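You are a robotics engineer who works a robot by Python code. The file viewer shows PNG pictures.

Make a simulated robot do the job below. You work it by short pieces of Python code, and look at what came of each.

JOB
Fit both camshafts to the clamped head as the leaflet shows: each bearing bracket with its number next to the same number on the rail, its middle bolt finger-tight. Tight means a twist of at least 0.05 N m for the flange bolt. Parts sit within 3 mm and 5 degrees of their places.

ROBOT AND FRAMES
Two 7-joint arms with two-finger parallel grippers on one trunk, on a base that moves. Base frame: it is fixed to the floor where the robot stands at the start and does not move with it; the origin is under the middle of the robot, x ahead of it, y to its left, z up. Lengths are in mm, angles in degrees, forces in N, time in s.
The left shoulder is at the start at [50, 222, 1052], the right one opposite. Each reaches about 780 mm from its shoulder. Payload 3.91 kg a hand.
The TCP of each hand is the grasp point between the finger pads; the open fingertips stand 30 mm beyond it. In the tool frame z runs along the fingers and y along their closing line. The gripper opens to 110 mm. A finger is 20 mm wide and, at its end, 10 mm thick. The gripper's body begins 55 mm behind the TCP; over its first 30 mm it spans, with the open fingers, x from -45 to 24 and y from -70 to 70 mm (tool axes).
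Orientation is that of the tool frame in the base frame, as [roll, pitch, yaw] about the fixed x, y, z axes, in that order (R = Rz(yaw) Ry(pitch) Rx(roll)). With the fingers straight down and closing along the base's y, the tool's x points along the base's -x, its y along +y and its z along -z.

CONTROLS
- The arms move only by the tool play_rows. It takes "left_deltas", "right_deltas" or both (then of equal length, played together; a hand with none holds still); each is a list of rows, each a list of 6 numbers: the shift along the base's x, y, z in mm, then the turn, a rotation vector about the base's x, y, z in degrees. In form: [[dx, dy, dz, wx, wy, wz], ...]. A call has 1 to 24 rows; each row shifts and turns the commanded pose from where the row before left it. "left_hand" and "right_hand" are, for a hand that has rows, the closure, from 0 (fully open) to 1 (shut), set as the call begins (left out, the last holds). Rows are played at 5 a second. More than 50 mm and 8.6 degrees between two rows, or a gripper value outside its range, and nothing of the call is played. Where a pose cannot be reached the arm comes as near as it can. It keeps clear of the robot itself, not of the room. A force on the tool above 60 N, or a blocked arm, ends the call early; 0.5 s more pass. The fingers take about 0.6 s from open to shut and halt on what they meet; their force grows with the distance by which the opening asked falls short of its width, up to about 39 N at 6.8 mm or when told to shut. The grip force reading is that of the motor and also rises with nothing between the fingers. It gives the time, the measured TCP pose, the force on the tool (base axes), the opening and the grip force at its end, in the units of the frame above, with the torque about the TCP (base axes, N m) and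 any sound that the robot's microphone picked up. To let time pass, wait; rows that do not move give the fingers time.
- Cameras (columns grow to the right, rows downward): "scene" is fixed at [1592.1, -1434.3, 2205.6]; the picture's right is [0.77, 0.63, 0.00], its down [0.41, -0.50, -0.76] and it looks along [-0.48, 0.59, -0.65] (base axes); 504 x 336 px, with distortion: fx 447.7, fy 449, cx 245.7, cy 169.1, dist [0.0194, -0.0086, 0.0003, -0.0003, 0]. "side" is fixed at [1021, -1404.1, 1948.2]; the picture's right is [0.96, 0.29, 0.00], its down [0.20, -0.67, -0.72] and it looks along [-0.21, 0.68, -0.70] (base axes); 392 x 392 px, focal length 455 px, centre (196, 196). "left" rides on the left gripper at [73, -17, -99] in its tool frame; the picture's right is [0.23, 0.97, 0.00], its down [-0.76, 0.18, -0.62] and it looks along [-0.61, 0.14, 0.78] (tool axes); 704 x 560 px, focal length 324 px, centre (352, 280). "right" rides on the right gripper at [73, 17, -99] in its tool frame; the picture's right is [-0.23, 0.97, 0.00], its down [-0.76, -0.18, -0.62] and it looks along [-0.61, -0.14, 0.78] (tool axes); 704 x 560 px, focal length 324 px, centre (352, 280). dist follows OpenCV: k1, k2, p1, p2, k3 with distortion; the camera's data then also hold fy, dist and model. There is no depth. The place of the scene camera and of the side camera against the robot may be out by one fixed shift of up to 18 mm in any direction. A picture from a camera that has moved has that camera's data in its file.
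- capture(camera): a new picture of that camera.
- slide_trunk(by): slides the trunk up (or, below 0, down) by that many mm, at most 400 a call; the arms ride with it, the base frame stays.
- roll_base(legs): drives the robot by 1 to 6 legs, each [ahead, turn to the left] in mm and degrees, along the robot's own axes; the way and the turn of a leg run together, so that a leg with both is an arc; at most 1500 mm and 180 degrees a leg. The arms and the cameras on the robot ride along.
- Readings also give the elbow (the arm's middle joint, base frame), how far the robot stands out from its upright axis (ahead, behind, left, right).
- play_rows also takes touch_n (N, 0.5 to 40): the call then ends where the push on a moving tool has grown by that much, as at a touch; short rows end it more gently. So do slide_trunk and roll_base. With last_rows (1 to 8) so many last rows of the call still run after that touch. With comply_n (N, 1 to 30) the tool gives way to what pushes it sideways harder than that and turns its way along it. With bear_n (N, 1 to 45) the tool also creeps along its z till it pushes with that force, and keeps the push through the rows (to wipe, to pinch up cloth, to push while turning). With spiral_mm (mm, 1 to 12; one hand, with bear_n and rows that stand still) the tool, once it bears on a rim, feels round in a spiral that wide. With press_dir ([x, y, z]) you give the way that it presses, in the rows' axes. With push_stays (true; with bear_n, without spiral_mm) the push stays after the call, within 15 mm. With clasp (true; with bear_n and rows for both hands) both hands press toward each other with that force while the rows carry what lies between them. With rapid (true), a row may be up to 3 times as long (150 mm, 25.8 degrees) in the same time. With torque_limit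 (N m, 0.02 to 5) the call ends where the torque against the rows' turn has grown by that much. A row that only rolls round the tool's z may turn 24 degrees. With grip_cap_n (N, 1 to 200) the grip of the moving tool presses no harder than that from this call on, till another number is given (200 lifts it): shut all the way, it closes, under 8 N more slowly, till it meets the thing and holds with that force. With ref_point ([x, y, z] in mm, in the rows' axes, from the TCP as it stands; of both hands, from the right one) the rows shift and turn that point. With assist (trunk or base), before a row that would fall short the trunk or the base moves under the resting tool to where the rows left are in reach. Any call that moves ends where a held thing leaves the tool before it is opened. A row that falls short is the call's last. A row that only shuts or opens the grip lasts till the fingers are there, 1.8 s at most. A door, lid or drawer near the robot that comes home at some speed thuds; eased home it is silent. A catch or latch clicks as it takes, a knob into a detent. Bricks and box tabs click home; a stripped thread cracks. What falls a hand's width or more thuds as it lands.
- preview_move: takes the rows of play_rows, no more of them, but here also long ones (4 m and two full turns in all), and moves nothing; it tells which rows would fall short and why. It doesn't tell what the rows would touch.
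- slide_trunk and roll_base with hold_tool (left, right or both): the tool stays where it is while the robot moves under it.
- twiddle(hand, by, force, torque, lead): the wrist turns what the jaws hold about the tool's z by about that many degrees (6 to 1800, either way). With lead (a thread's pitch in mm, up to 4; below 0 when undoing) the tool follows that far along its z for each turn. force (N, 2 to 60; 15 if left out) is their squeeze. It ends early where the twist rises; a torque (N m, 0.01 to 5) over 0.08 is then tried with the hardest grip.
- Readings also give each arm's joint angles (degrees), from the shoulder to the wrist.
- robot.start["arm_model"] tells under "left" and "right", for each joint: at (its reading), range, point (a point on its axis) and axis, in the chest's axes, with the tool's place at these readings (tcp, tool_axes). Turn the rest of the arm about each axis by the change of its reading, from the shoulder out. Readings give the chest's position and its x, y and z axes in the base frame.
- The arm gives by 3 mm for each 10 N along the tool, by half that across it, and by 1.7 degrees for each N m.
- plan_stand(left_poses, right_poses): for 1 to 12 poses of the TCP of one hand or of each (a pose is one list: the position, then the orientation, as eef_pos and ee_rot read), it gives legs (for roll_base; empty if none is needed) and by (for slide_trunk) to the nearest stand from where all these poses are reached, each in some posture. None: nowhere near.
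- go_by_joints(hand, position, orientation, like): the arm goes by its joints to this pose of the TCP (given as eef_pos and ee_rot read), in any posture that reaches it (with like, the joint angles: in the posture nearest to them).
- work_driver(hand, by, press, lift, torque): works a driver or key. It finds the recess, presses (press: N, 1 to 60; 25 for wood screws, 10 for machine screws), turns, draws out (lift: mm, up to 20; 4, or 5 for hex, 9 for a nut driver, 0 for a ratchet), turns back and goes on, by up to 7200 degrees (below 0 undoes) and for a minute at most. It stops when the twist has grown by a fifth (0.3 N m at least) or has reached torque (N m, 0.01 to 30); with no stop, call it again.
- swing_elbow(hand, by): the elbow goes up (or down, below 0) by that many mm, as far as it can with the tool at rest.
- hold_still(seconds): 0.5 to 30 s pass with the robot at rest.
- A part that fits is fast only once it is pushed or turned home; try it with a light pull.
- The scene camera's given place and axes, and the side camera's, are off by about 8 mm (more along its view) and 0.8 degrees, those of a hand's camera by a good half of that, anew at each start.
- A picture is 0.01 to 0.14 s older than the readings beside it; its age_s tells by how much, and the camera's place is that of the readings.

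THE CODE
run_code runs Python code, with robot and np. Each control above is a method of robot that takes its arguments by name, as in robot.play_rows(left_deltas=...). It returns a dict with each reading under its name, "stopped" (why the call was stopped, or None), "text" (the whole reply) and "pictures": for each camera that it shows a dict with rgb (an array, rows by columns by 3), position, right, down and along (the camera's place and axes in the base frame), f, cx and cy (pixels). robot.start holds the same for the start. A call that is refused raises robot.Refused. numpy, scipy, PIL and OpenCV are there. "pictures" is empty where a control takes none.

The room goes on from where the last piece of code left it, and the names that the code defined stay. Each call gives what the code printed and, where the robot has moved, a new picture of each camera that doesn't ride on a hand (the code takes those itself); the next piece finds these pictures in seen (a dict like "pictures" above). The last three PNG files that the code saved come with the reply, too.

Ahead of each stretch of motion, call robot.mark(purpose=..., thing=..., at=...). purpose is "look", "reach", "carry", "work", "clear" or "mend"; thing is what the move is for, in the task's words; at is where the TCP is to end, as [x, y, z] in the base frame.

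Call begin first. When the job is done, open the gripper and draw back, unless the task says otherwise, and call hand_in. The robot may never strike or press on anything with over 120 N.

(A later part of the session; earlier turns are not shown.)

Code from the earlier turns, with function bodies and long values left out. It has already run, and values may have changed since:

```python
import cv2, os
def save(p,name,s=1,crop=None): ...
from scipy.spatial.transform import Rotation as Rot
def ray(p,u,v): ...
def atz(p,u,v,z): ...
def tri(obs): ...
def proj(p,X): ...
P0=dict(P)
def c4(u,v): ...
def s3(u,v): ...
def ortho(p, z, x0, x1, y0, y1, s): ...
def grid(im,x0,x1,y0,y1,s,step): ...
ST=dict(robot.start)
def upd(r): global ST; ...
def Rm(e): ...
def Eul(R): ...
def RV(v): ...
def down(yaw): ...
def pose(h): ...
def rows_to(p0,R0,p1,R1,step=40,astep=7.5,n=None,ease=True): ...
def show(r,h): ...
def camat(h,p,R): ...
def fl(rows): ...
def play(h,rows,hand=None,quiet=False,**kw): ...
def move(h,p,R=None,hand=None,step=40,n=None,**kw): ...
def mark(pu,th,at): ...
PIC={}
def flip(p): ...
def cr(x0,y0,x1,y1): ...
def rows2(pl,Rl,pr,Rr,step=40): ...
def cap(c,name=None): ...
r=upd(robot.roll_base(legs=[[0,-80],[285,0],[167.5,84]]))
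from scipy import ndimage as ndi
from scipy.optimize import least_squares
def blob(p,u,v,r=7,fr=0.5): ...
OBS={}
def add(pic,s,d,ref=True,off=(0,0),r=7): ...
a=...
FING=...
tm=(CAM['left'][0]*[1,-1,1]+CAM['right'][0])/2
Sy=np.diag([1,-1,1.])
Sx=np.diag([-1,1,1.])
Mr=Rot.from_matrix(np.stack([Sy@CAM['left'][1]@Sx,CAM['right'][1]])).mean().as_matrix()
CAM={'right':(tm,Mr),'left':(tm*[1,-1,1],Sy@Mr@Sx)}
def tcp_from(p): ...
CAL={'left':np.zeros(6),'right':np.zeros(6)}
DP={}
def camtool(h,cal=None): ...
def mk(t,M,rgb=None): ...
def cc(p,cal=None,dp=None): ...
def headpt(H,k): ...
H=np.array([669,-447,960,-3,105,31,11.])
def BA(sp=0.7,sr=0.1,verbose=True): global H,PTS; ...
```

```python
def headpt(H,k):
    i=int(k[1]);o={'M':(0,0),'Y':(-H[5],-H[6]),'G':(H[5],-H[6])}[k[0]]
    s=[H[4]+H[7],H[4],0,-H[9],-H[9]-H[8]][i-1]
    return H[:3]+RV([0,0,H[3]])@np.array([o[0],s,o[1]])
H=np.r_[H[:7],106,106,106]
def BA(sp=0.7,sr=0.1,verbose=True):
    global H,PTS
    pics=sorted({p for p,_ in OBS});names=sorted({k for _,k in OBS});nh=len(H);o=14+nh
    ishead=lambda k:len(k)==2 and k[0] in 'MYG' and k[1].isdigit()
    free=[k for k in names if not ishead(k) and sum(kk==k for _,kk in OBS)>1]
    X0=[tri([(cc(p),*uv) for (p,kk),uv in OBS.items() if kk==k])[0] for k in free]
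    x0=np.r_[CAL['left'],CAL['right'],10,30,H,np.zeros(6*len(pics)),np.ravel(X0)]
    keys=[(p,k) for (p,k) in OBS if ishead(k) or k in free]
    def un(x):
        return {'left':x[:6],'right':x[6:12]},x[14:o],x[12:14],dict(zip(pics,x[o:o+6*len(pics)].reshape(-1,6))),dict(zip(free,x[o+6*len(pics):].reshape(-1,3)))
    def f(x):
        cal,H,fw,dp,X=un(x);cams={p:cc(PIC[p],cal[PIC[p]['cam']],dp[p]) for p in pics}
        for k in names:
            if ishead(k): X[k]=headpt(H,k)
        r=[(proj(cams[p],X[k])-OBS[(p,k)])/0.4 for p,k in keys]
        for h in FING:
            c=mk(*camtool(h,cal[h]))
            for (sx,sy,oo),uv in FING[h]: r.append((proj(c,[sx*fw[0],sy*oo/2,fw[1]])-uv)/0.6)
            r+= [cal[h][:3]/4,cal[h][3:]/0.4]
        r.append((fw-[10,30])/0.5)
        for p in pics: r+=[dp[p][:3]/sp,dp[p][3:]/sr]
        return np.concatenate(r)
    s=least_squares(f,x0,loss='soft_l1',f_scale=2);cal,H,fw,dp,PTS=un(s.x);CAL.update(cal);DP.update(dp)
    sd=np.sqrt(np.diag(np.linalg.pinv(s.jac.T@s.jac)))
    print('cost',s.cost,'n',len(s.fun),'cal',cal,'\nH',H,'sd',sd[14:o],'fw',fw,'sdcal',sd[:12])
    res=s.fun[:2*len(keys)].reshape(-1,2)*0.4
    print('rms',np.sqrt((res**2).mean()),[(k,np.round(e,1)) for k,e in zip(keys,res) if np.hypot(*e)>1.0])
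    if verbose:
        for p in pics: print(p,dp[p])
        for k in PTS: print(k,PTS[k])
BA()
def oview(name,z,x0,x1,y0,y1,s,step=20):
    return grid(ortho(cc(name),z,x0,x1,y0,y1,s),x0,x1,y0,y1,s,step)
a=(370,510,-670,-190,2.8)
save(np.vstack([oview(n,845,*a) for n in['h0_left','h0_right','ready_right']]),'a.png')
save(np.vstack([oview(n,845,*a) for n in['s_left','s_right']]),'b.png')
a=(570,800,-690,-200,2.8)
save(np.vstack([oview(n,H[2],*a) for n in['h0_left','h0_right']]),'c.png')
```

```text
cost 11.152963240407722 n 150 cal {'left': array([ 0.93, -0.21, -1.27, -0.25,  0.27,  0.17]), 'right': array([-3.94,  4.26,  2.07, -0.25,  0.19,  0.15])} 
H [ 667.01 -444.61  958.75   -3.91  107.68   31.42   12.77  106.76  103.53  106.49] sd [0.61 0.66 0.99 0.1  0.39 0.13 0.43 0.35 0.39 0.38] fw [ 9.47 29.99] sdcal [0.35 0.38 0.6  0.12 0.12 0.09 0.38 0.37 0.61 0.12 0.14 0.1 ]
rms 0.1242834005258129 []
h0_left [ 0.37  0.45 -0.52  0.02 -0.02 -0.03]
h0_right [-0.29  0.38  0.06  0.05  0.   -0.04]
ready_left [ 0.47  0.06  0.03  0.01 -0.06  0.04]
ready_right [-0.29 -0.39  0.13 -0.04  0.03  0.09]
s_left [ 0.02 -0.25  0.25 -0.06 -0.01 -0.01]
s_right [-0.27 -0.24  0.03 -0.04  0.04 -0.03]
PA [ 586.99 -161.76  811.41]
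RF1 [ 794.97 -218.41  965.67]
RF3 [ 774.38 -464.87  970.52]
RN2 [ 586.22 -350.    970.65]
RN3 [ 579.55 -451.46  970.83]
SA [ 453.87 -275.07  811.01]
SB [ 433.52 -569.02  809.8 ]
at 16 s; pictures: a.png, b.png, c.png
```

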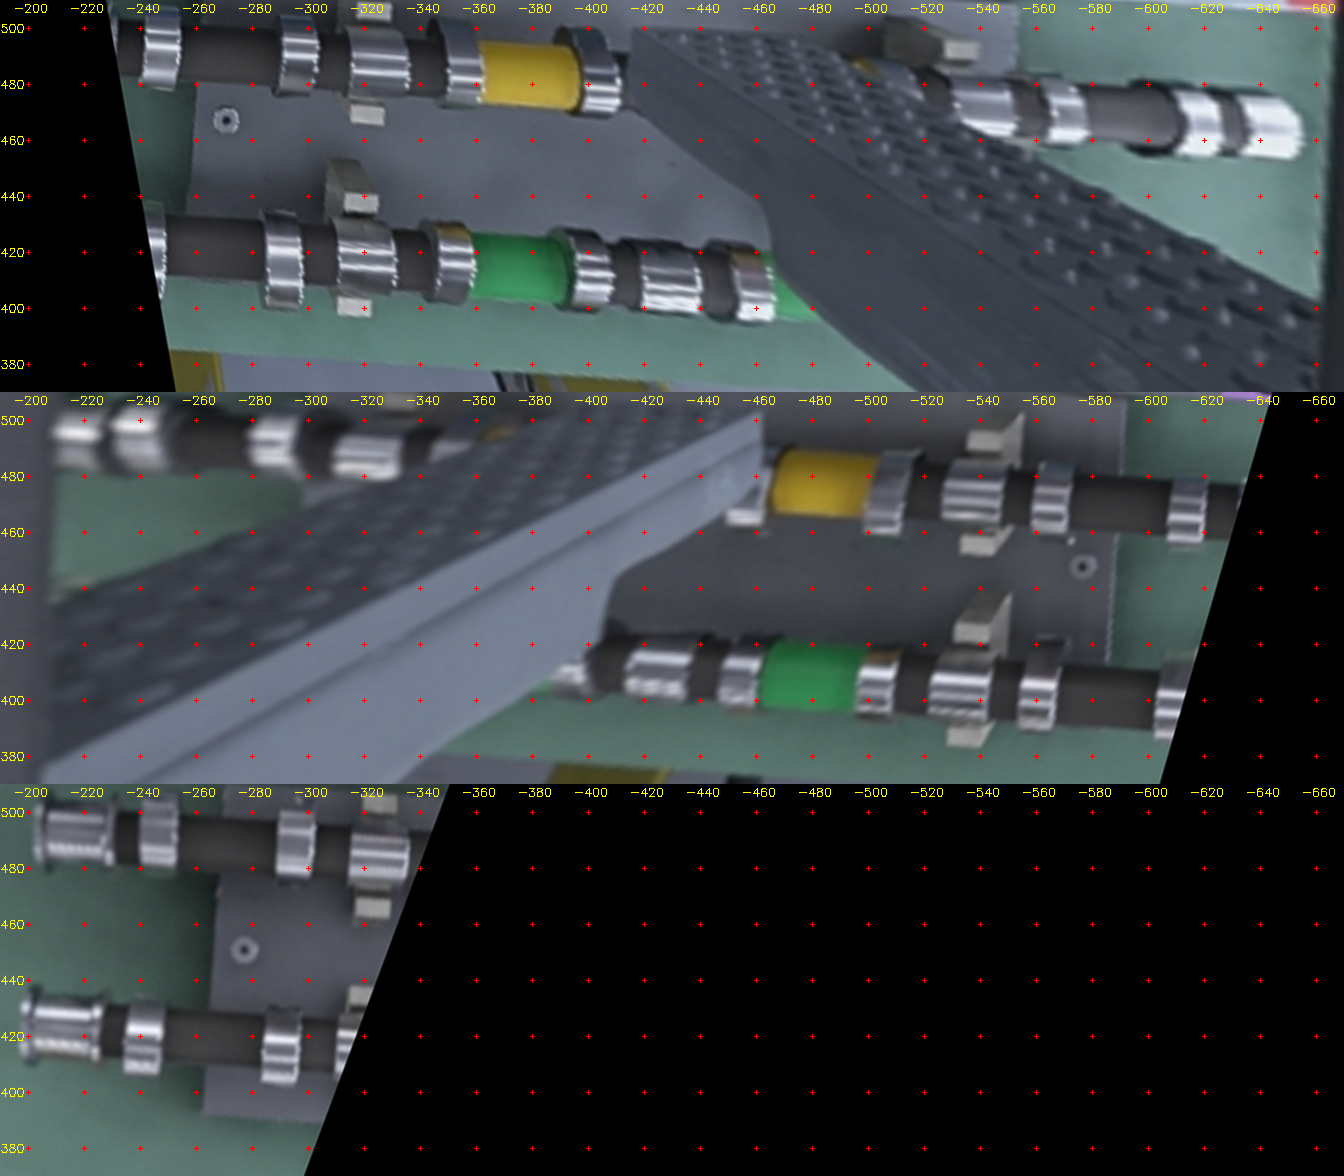

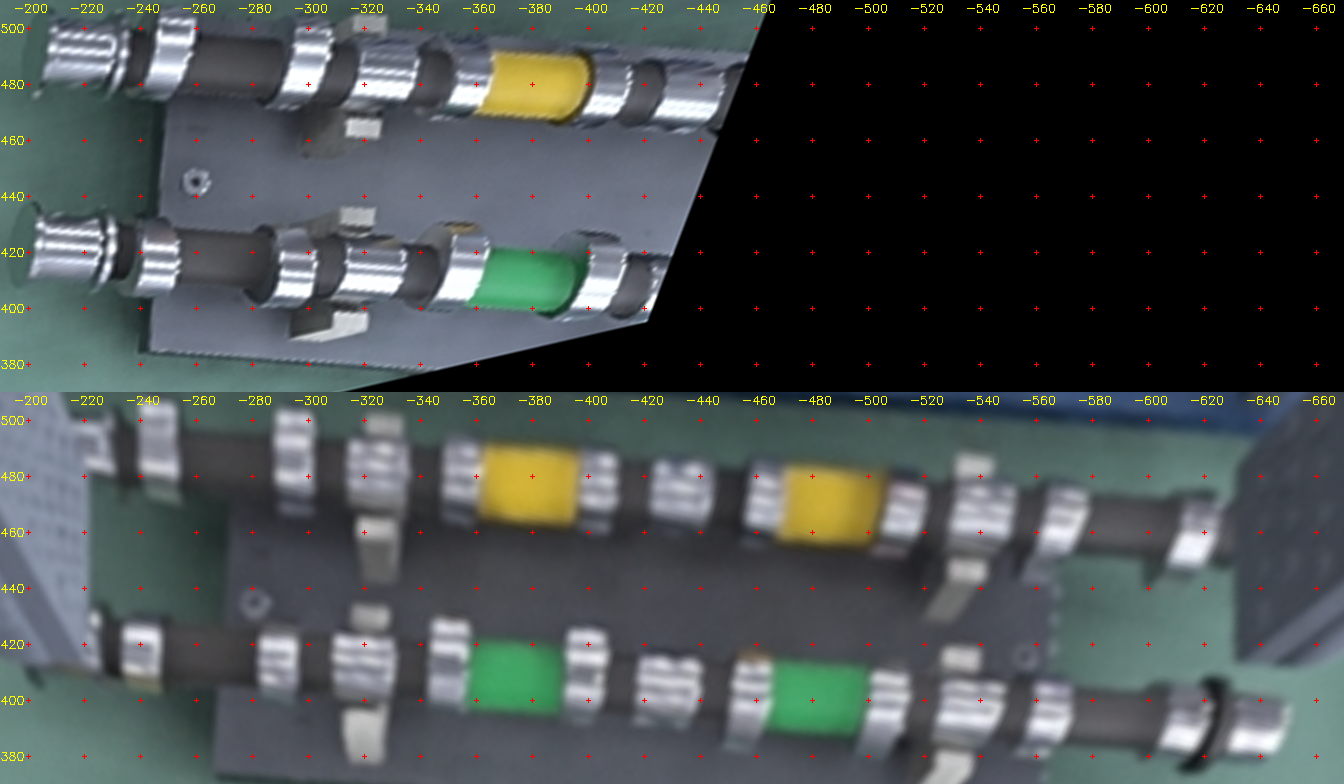

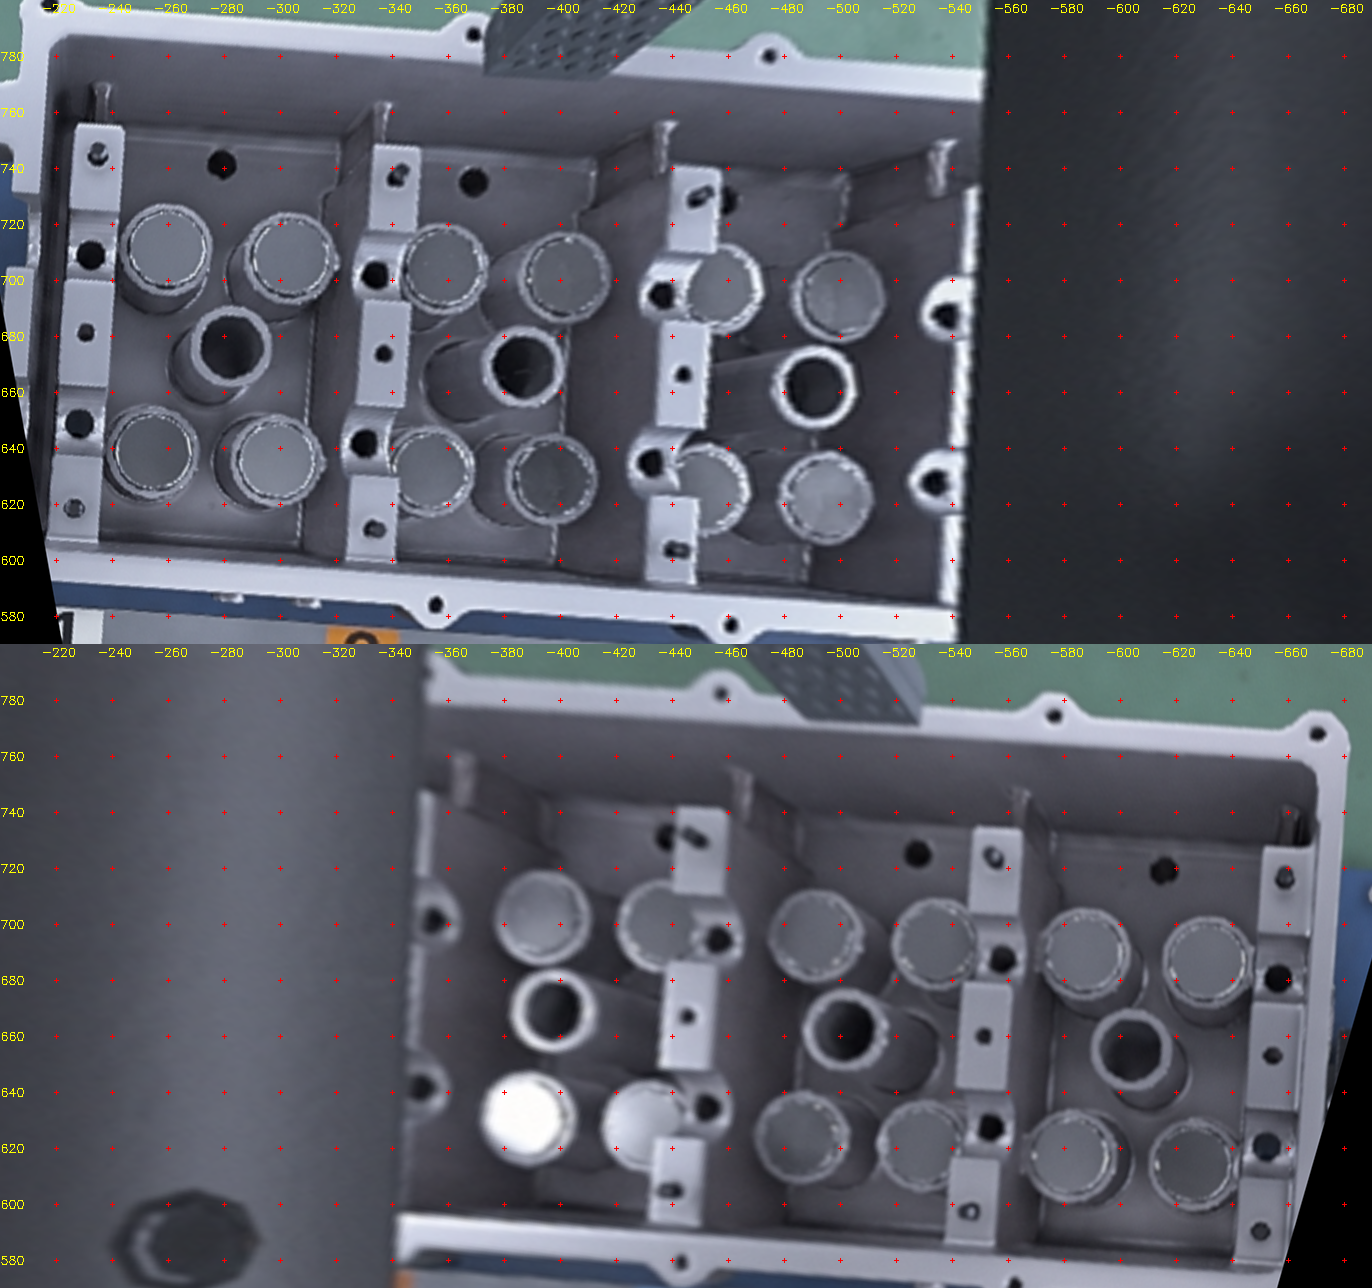

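```python
def rpose(h): return np.array(ST[h+'_eef_pos'],float),Rm(ST[h+'_ee_rot'])
LAST={}
def cap(c,name=None):
    r=robot.capture(camera=c);p=r['pictures'][c];p['cam']=c;p['base']=ST['robot x, y, heading']
    if c in('left','right'):
        p['tcp']=tcp_from(p);p['open']=ST[c+'_opening'];p['read']=rpose(c);LAST[c]=(ST['t'],p)
    if name: PIC[name]=p;DP.pop(name,None)
    return p
def pose(h):
    if h not in LAST or LAST[h][0]!=ST['t']: cap(h)
    t,R=LAST[h][1]['tcp'];return t.copy(),R.copy()
Rh=RV([0,0,H[3]])
RgL=Rh@RV([0,10,0])@down(-90);RgR=Rh@RV([0,10,0])@down(90)
gL=np.array([419,-266,838.5]);gR=np.array([397.3,-585,838.5])
zt=RgL[:,2]
pl=gL-zt*(22.5+65);pr=gR-zt*(22.5+65)
a,b=rows2(pl,RgL,pr,RgR)
print(pl,pr,len(a))
ex=[list(np.r_[zt*65,0,0,0]),[10,0,100,0,0,0],[50,0,90,0,0,0],[230,-20,0,0,0,0],[0,0,-70,0,0,0]]
print(robot.preview_move(left_deltas=a+fl(ex),right_deltas=b+fl(ex))['text'])
```

```text
[ 434.16 -267.04  924.67] [ 412.46 -586.04  924.67] 9
right hand would fall short: row 11 (row 11: joint 4 at its end (1 is at the shoulder); short by 66.0 mm and 0.0 degrees; another posture of the arm reaches the last pose; with assist the robot looks for a place from which the rows are in reach)
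at 16 s; pictures: scene, side
```

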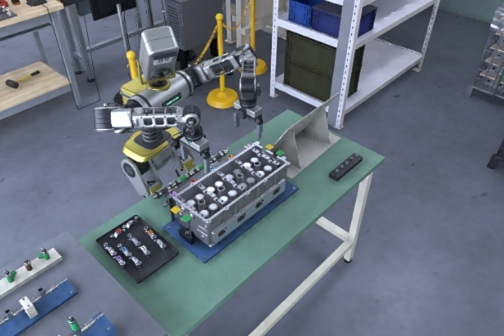

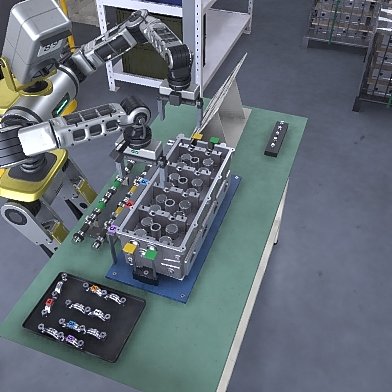

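```python
for ex in ([list(np.r_[zt*65,0,0,0]),[4,0,25,0,0,0],[16,-1,25,0,0,0],[25,-2,40,0,0,0],[40,-3,65,0,0,0],[50,-3,35,0,0,0],[155,-10,0,0,0,0],[0,0,-70,0,0,0]],):
    print(robot.preview_move(left_deltas=a+fl(ex),right_deltas=b+fl(ex))['text'])
```

```text
every row is in reach
at 16 s; pictures: scene, side
```

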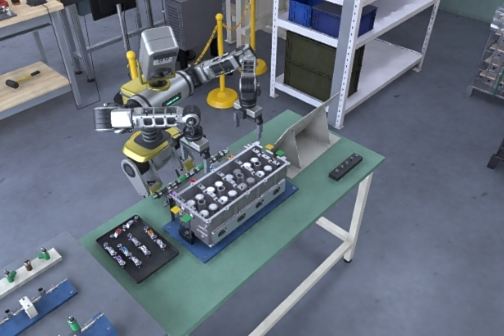

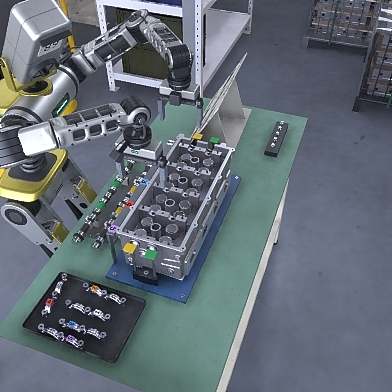

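```python
def play2(a,b,hand=None,**kw):
    if hand is not None: kw.update(left_hand=float(hand),right_hand=float(hand))
    r=upd(robot.play_rows(left_deltas=fl(a),right_deltas=fl(b),**kw));show(r,'left');show(r,'right');return r
def cap2(name):
    for h in['left','right']:
        p=cap(h,name+'_'+h);print(h,p['tcp'][0],Eul(p['tcp'][1]))
def op(mm): return 1-mm/110
mark('reach','green camshaft',gL-zt*22.5)
play2(a[:5],b[:5],op(50));cap2('g1')
r=play2(a[5:],b[5:]);cap2('g2')
print(r['text'])
save(np.vstack([PIC['g1_left']['rgb'][:330],PIC['g1_right']['rgb'][:330]]),'a.png',2)
save(np.vstack([PIC['g2_left']['rgb'][:330],PIC['g2_right']['rgb'][:330]]),'b.png',2)
```

```text
t 17.5 stop None | left [ 522.4 -280.7 1021.2] [-174.8    0.    86.9] F [0.2 0.2 0.3] T [ 0.    0.   -0.02] open 49.6 gf 0.1
t 17.5 stop None | right [ 505.5 -585.  1021.3] [174.5  -0.1 -93.7] F [0.6 0.3 0.4] T [ 0.04 -0.01  0.04] open 49.9 gf 0.3
left [ 521.81 -282.33 1019.93] [-174.82    0.06   86.81]
right [ 505.6  -585.17 1021.93] [174.48   0.02 -93.63]
t 18.9 stop None | left [ 437.6 -266.9  924.5] [-170.     0.1   86.4] F [ 0.9 -0.1  0.3] T [0. 0. 0.] open 49.6 gf 0.1
t 18.9 stop None | right [ 412.8 -586.3  923.7] [169.8   0.2 -93.9] F [0.6 0.7 0.1] T [-0.01  0.   -0.01] open 49.9 gf 0.0
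left [ 436.05 -265.35  925.46] [-169.94    0.09   86.37]
right [ 412.93 -586.16  925.49] [169.89   0.03 -93.96]
t: 18.9
left_eef_pos: [437.6, -266.9, 924.5]
left_ee_rot: [-170.0, 0.1, 86.4]
left_contact_force: [0.9, -0.1, 0.3]
left_ft_torque: [0.0, 0.0, 0.0]
left_opening: 49.6
left_gripper_force: 0.1
left_joint angles: [109.9, 30.6, -119.0, 127.9, 103.8, -66.4, -9.8]
left_elbow: [441.6, -6.2, 1232.2]
right_eef_pos: [412.8, -586.3, 923.7]
right_ee_rot: [169.8, 0.2, -93.9]
right_contact_force: [0.6, 0.7, 0.1]
right_ft_torque: [-0.01, 0.0, -0.01]
right_opening: 49.9
right_gripper_force: 0.0
right_joint angles: [-50.3, 122.8, 35.3, 143.9, 98.0, -63.4, -9.8]
right_elbow: [388.5, -836.6, 1250.4]
left joints allow a turn about the tool's z of: [160.0, -200.0]
right joints allow a turn about the tool's z of: [190.0, -160.0]
trunk travel left (down, up): [-394.0, 88.0]
robot x, y, heading: [168.7, -386.4, 4.0]
stands out: [364.0, 293.0, 427.0, 534.0]
chest position: [165.2, -385.6, 1152.0]
chest axes: [[0.9975, 0.07, 0.0], [-0.07, 0.9975, 0.0], [0.0, 0.0, 1.0]]
at 19 s; pictures: scene, side, a.png, b.png
```

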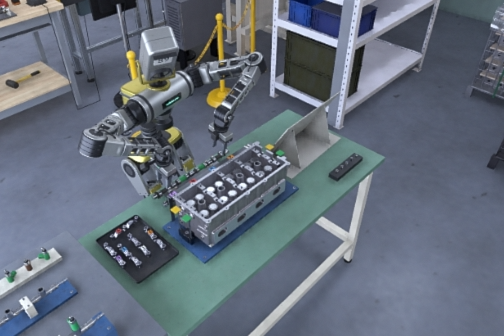

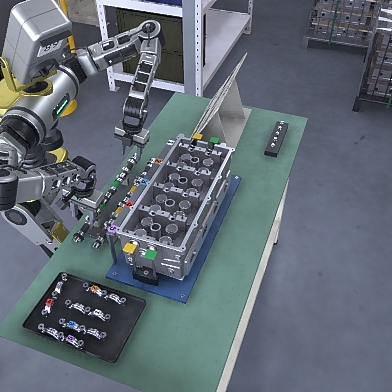

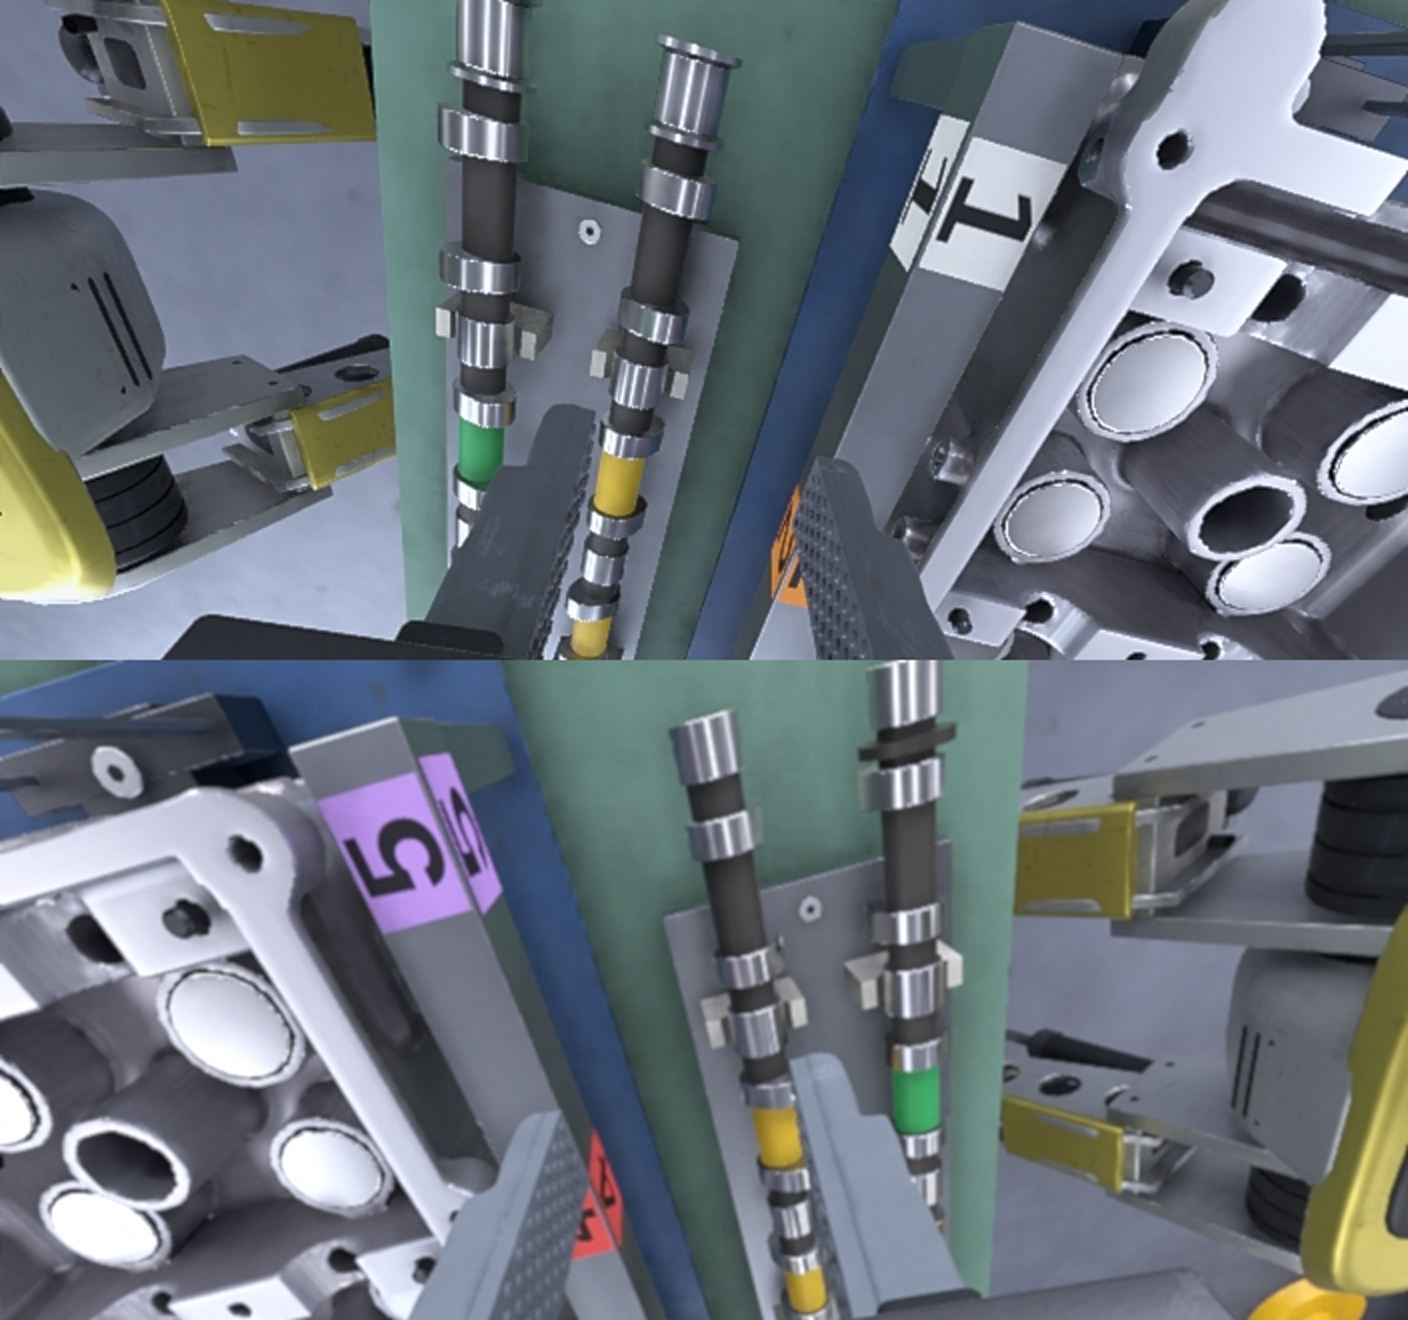

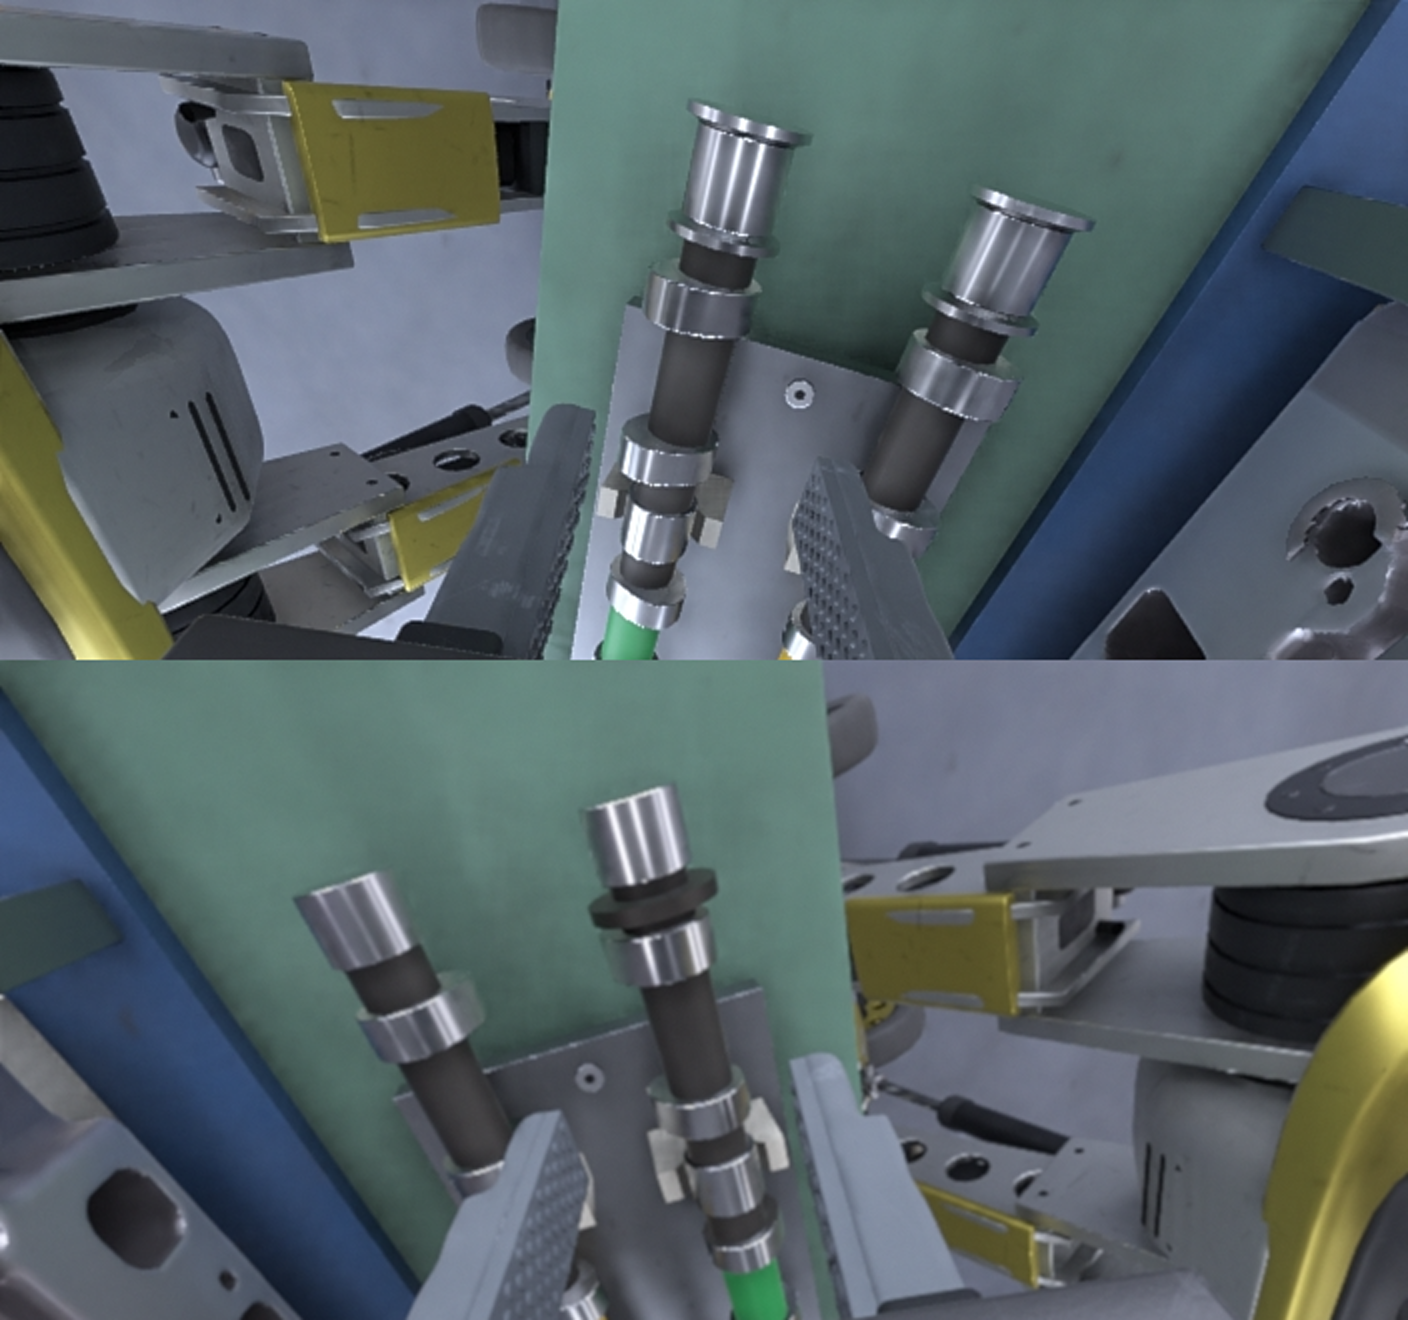

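```python
add('g1_left',2,dict(SA=(590,231),M2=(1135,657)));add('g1_left',2,dict(RN1=(1174,149)),r=16)
add('g1_right',2,dict(SB=(810,909-660),M4=(240,1309-660)));add('g1_right',2,dict(RN5=(245,853-660)),r=16)
add('g2_left',2,dict(SA=(799,394)));add('g2_right',2,dict(SB=(590,1078-660)))
OBS.pop(('ready_right','RF1'))
BA()
for n in ['g1_left','g1_right','g2_left','g2_right','h0_left','h0_right','ready_left','ready_right']: print(n,'read-cam',PIC[n]['read'][0]-PIC[n]['tcp'][0],DP[n][:3])
def oview(name,z,x0,x1,y0,y1,s,step=20,fr=None):
    # fr=(origin xy, yaw): view in a turned frame
    c=cc(name) if not(isinstance(name,dict) and 'tcp' not in name) else name
    if fr is not None:
        Rf=RV([0,0,fr[1]]);o=np.r_[fr[0][:2],0];c=dict(c)
        c['position']=Rf.T@(c['position']-o)
        for k in('right','down','along'): c[k]=Rf.T@c[k]
    c=dict(c);c['cx']-=.5;c['cy']-=.5
    return grid(ortho(c,z,x0,x1,y0,y1,s),x0,x1,y0,y1,s,step)
FS=(np.array([408,-425]),H[3])
a=(-25,95,125,240,5.8)
b=(-25,95,-240,-125,5.8)
save(np.vstack([np.hstack([oview(n+'_left',838.5,*a,10,FS),oview(n+'_right',838.5,*b,10,FS)]) for n in['g1','g2']]),'a.png')
```

```text
cost 13.630910969023727 n 186 cal {'left': array([ 1.05, -0.25, -1.44, -0.25,  0.26,  0.14]), 'right': array([-3.98,  4.29,  2.12, -0.24,  0.2 ,  0.16])} 
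H [ 666.8  -444.91  958.84   -3.87  107.6    31.41   12.78  106.85  103.42  106.48] sd [0.45 0.53 0.78 0.09 0.37 0.12 0.42 0.3  0.34 0.36] fw [ 9.48 29.97] sdcal [0.33 0.35 0.59 0.11 0.1  0.09 0.35 0.36 0.59 0.11 0.12 0.09]
rms 0.10035747115538149 []
g1_left [ 0.56  1.2   0.21  0.03 -0.04  0.03]
g1_right [-0.05  0.85 -0.12  0.03 -0.01  0.03]
g2_left [ 0.44 -0.08  0.05 -0.   -0.02  0.  ]
g2_right [-0.49 -0.58 -0.29 -0.02  0.02 -0.  ]
h0_left [ 0.12  0.13 -0.56  0.01  0.   -0.01]
h0_right [-0.35  0.17  0.06  0.06  0.02 -0.02]
ready_left [ 0.34 -0.05  0.14 -0.02 -0.04  0.03]
ready_right [-0.25 -0.55  0.12 -0.05  0.04  0.03]
s_left [-0.11 -0.47  0.22 -0.08  0.   -0.03]
s_right [-0.19 -0.34  0.12 -0.07  0.02 -0.02]
PA [ 586.98 -162.21  811.35]
RF3 [ 774.23 -465.1   970.54]
RN1 [ 595.38 -205.18  971.83]
RN2 [ 585.95 -350.31  970.85]
RN3 [ 579.41 -451.81  971.  ]
SA [ 453.64 -275.45  811.57]
SB [ 433.66 -569.25  810.76]
g1_left read-cam [0.59 1.63 1.27] [0.56 1.2  0.21]
g1_right read-cam [-0.1   0.17 -0.63] [-0.05  0.85 -0.12]
g2_left read-cam [ 1.55 -1.55 -0.96] [ 0.44 -0.08  0.05]
g2_right read-cam [-0.13 -0.14 -1.79] [-0.49 -0.58 -0.29]
h0_left read-cam [ 0.73 -0.39  0.55] [ 0.12  0.13 -0.56]
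h0_right read-cam [ 0.34 -0.68  1.98] [-0.35  0.17  0.06]
ready_left read-cam [ 1.07 -1.05  0.72] [ 0.34 -0.05  0.14]
ready_right read-cam [-0.26 -0.44  0.73] [-0.25 -0.55  0.12]
at 19 s; pictures: a.png
```

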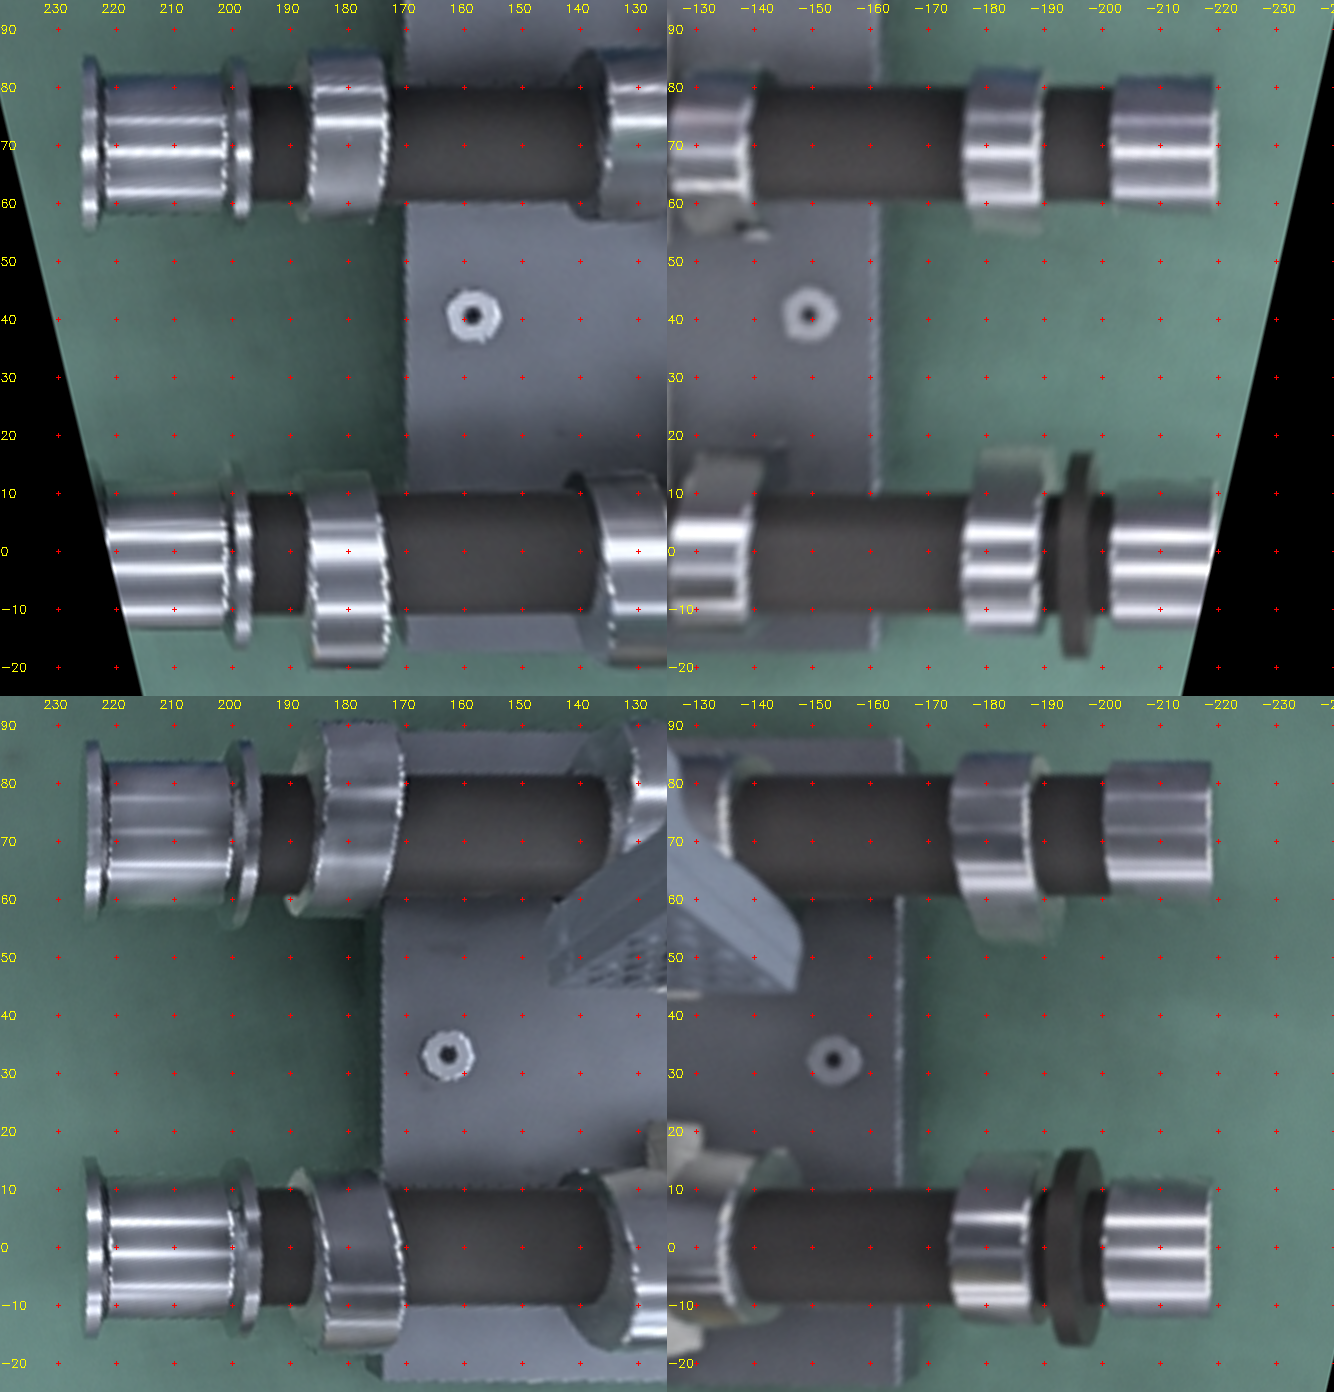

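```python
def FW(fr,x,y,z): return np.r_[fr[0][:2],0]+RV([0,0,fr[1]])@np.array([x,y,z])
def WF(fr,p): return RV([0,0,fr[1]]).T@(np.array(p)-np.r_[fr[0][:2],0])
def samp(c,W):
    uv=(proj(c,W)-.5).astype(np.float32)
    return cv2.remap(c['rgb'].astype(np.float32),uv[...,0],uv[...,1],cv2.INTER_CUBIC)
def shaftedges(n,fr,x0,y0,y1,z):
    c=cc(n);xs=np.arange(x0-16,x0+16,0.1);ys=np.arange(y0,y1,0.5)
    X,Y=np.meshgrid(xs,ys);W=np.stack([X,Y,X*0+z],-1)@RV([0,0,fr[1]]).T+np.r_[fr[0][:2],0]
    pr_=ndi.gaussian_filter1d(samp(c,W).mean(0),3,axis=0,order=1);g=np.linalg.norm(pr_,axis=1)
    e1=xs[g[:100].argmax()];e2=xs[220+g[220:].argmax()];o=WF(fr,c['position'])
    a=(np.arctan2(e1-o[0],o[2]-z)+np.arctan2(e2-o[0],o[2]-z))/2
    return o[0]+np.tan(a)*(o[2]-z),-np.tan(a),(e2-e1)*np.cos(a)
for x0 in (0,70):
  for ys,ns in [((148,165),['g2_left','g1_left','h0_left','ready_right','s_left','s_right']),((-168,-150),['g2_right','g1_right','h0_right','s_right'])]:
    E=np.array([shaftedges(n,FS,x0,*ys,838.5) for n in ns]);print(E.T)
    k=np.polyfit(E[:,1],E[:,0],1);print('x',k[1],'z',838.5-k[0])
```

```text
[[ 0.1  -0.18 -0.13  0.5   2.37  3.03]
 [ 0.1   0.34  0.51 -0.01 -0.22 -0.47]
 [20.01 20.08 19.71 19.6  16.59 21.8 ]]
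x 1.0912440329801547 z 842.0810765973582
[[ 0.18 -0.23  0.08  0.65]
 [ 0.06  0.34  0.52 -0.47]
 [19.46 19.57 19.61 19.85]]
x 0.25475947207185196 z 839.240939862029
[[68.84 70.23 69.98 72.22 70.67 73.36]
 [-0.27  0.09  0.33 -0.19 -0.36 -0.62]
 [24.23 19.92 19.74 16.41 20.58 16.25]]
x 70.43162934040689 z 841.1669107994302
[[71.14 70.38 70.28 70.68]
 [-0.32  0.09  0.34 -0.61]
 [19.42 19.81 19.49 19.79]]
x 70.54135806003616 z 839.123752128863
at 19 s; pictures: none, as the robot has not moved
```

```python
def bpose(n):
    t,R=PIC[n]['tcp'];d=DP.get(n,np.zeros(6));return t+d[:3],RV(d[3:])@R
Rh=RV([0,0,H[3]]);RgL=Rh@RV([0,10,0])@down(-90);RgR=Rh@RV([0,10,0])@down(90);zt=RgL[:,2]
gL=FW(FS,0.15,155,839.3)-22.5*zt;gR=FW(FS,0.15,-158,839.3)-22.5*zt
a=rows_to(*bpose('g2_left'),gL,RgL,n=4);b=rows_to(*bpose('g2_right'),gR,RgR,n=4)
r=play2(a,b)
Z=[[0]*6]
if r['stopped'] is None: r=play2(Z*3,Z*3,1.0)
cap2('g3');print(gL,gR)
save(np.vstack([PIC['g3_left']['rgb'][:330],PIC['g3_right']['rgb'][:330]]),'a.png',2)
```

```text
t 20.1 stop None | left [ 420.4 -271.9  862.6] [-170.     0.1   85.9] F [-0.6 -0.7  0.3] T [-0.04  0.02  0.01] open 49.6 gf 0.0
t 20.1 stop None | right [ 400.5 -580.6  862.7] [169.8   0.1 -93.9] F [-0.1  0.2 -0.2] T [-0.02  0.02 -0.01] open 49.9 gf 0.0
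t 21.0 stop None | left [ 420.8 -271.9  862.4] [-170.     0.1   86. ] F [ 0.8  0.3 -0.4] T [ 0.01 -0.02  0.  ] open 19.8 gf 39.2
t 21.0 stop None | right [ 401.9 -581.2  861.8] [169.9   0.2 -93.9] F [ 1.1 -0.4 -0.6] T [ 0.09 -0.02  0.  ] open 19.8 gf 39.3
left [ 422.35 -273.4   861.81] [-170.02    0.13   86.03]
right [ 400.47 -580.22  862.09] [169.89   0.11 -93.9 ]
[ 422.52 -270.63  861.46] [ 401.38 -582.91  861.46]
at 21 s; pictures: scene, side, a.png
```

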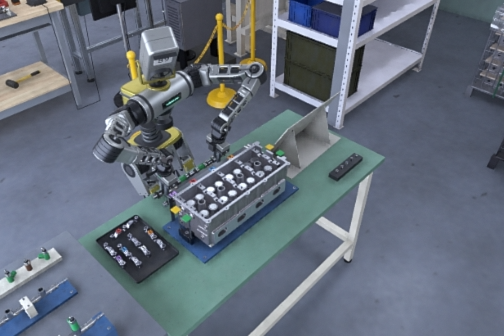

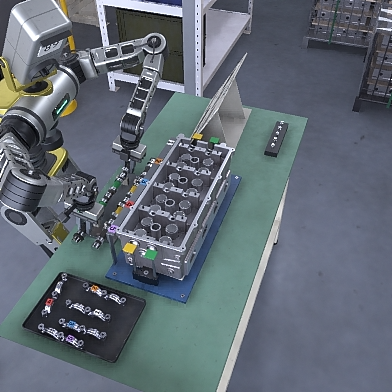

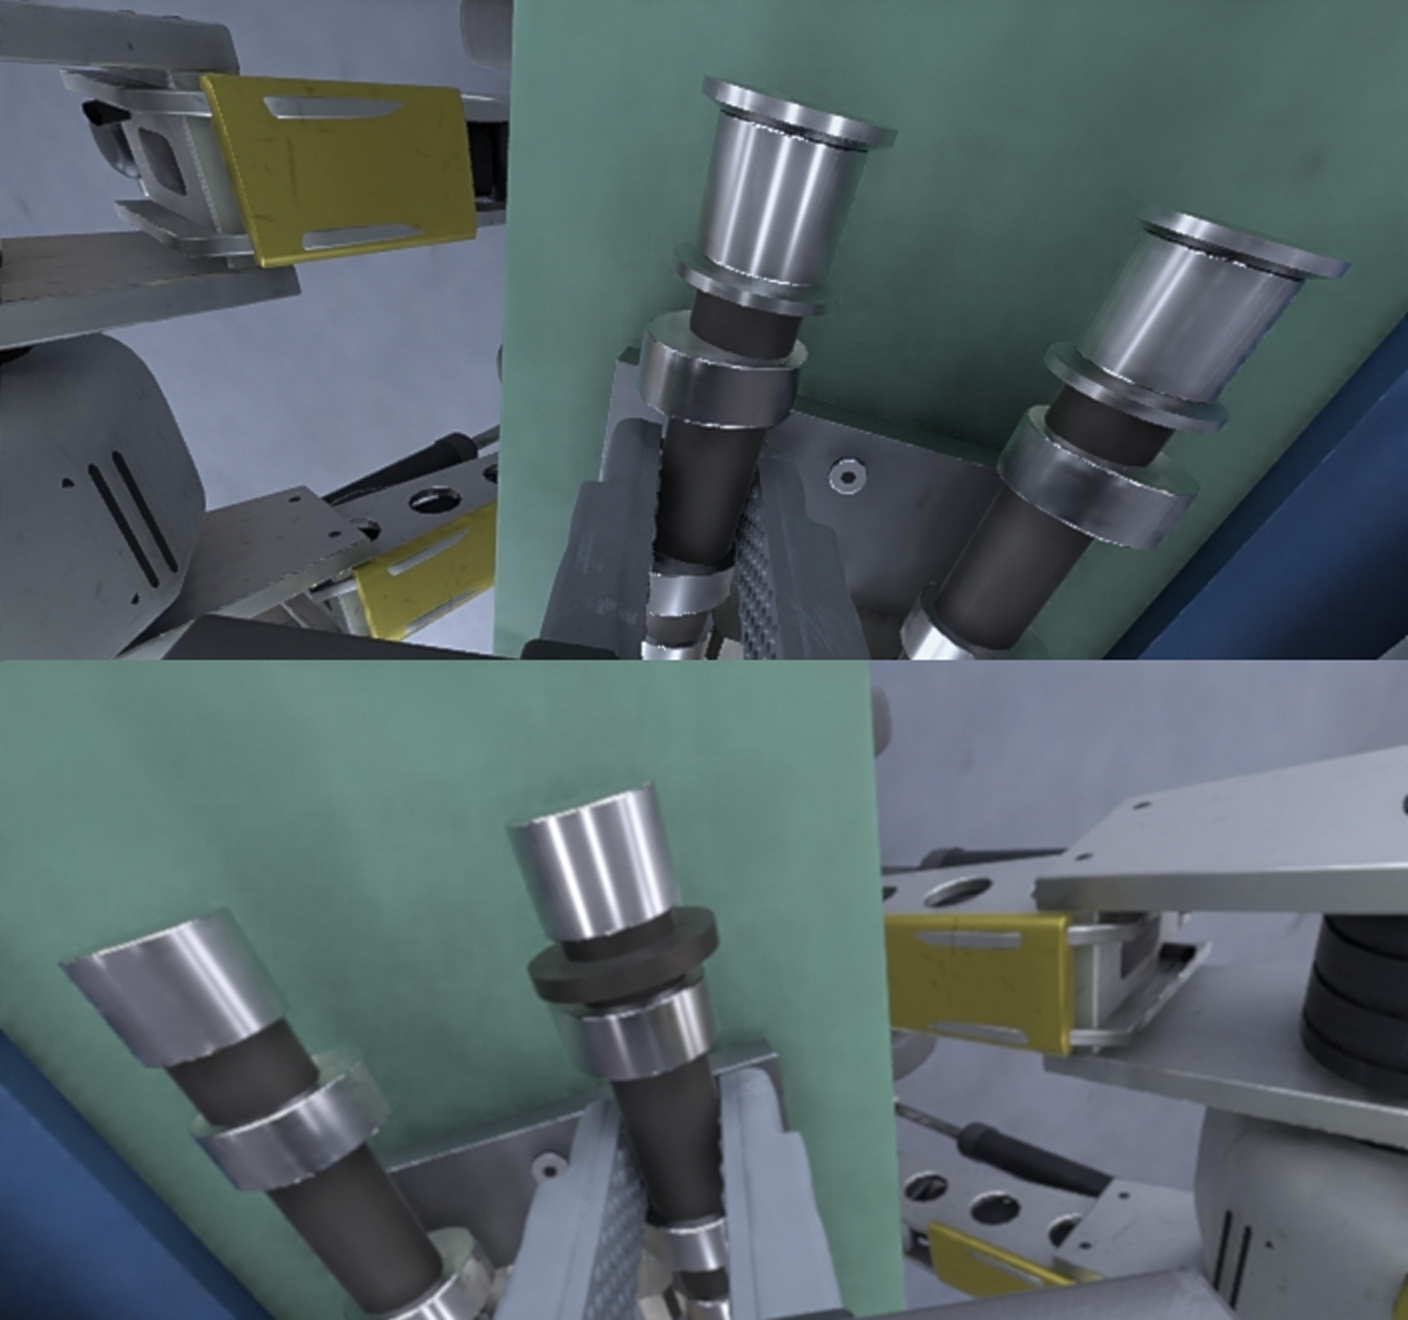

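```python
def path_rows(pts,step=35):
    # polyline of offsets -> evenly spaced rows, eased at both ends
    pts=np.array([[0,0,0]]+list(pts),float);s=np.r_[0,np.cumsum(np.linalg.norm(np.diff(pts,axis=0),axis=1))]
    n=int(np.ceil(s[-1]/step))+1;w=np.ones(n);w[0]=w[-1]=.5;t=np.r_[0,np.cumsum(w)]/w.sum()*s[-1]
    q=np.stack([np.interp(t,s,pts[:,i]) for i in range(3)],1)
    return [list(np.r_[d,0,0,0]) for d in np.diff(q,axis=0)]
FH=(H[:2].copy(),H[3])
D=FW(FH,H[5],2.9,958.8)-FW(FS,0.15,0,839.3);print(D)
mark('carry','green camshaft',gL+D)
rows=path_rows([[2,0,25],[20,-1,50],[45,-3,90],[85,-6,155],[135,-9,185],[D[0]-35,D[1]+2,185],D+[-8,0,52],D+[0,0,32]],30)
r=play2(rows[:2],rows[:2])
if r['stopped'] is None and min(r['left_opening'],r['right_opening'])>19:
    r=play2(rows[2:]+Z*2,rows[2:]+Z*2)
cap2('g4')
save(np.vstack([PIC['g4_left']['rgb'][:330],PIC['g4_right']['rgb'][:330]]),'a.png',2)
```

```text
[290.18 -19.13 119.5 ]
t 21.9 stop None | left [ 435.1 -273.7  902.8] [-170.     0.3   86.1] F [ 0.2 -2.4 -8.2] T [ 0.05 -0.07  0.14] open 19.8 gf 38.9
t 21.9 stop None | right [ 414.  -581.7  904.3] [169.8   0.2 -93.8] F [-0.1  3.6 -7.3] T [0.1  0.02 0.08] open 19.8 gf 38.7
t 24.9 stop None | left [ 711.6 -292.5 1011.2] [-169.9    0.5   86.2] F [-0.1 -2.7 -6.9] T [-0.15 -0.01  0.2 ] open 19.8 gf 39.3
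t 24.9 stop None | right [ 692.6 -601.5 1013.2] [170.1   0.1 -93.7] F [-0.7  2.4 -7.2] T [ 0.11 -0.02  0.01] open 19.8 gf 38.9
left [ 710.9  -290.45 1012.82] [-169.96    0.45   86.1 ]
right [ 691.91 -600.42 1014.14] [169.97   0.22 -93.74]
at 25 s; pictures: scene, side, a.png
```

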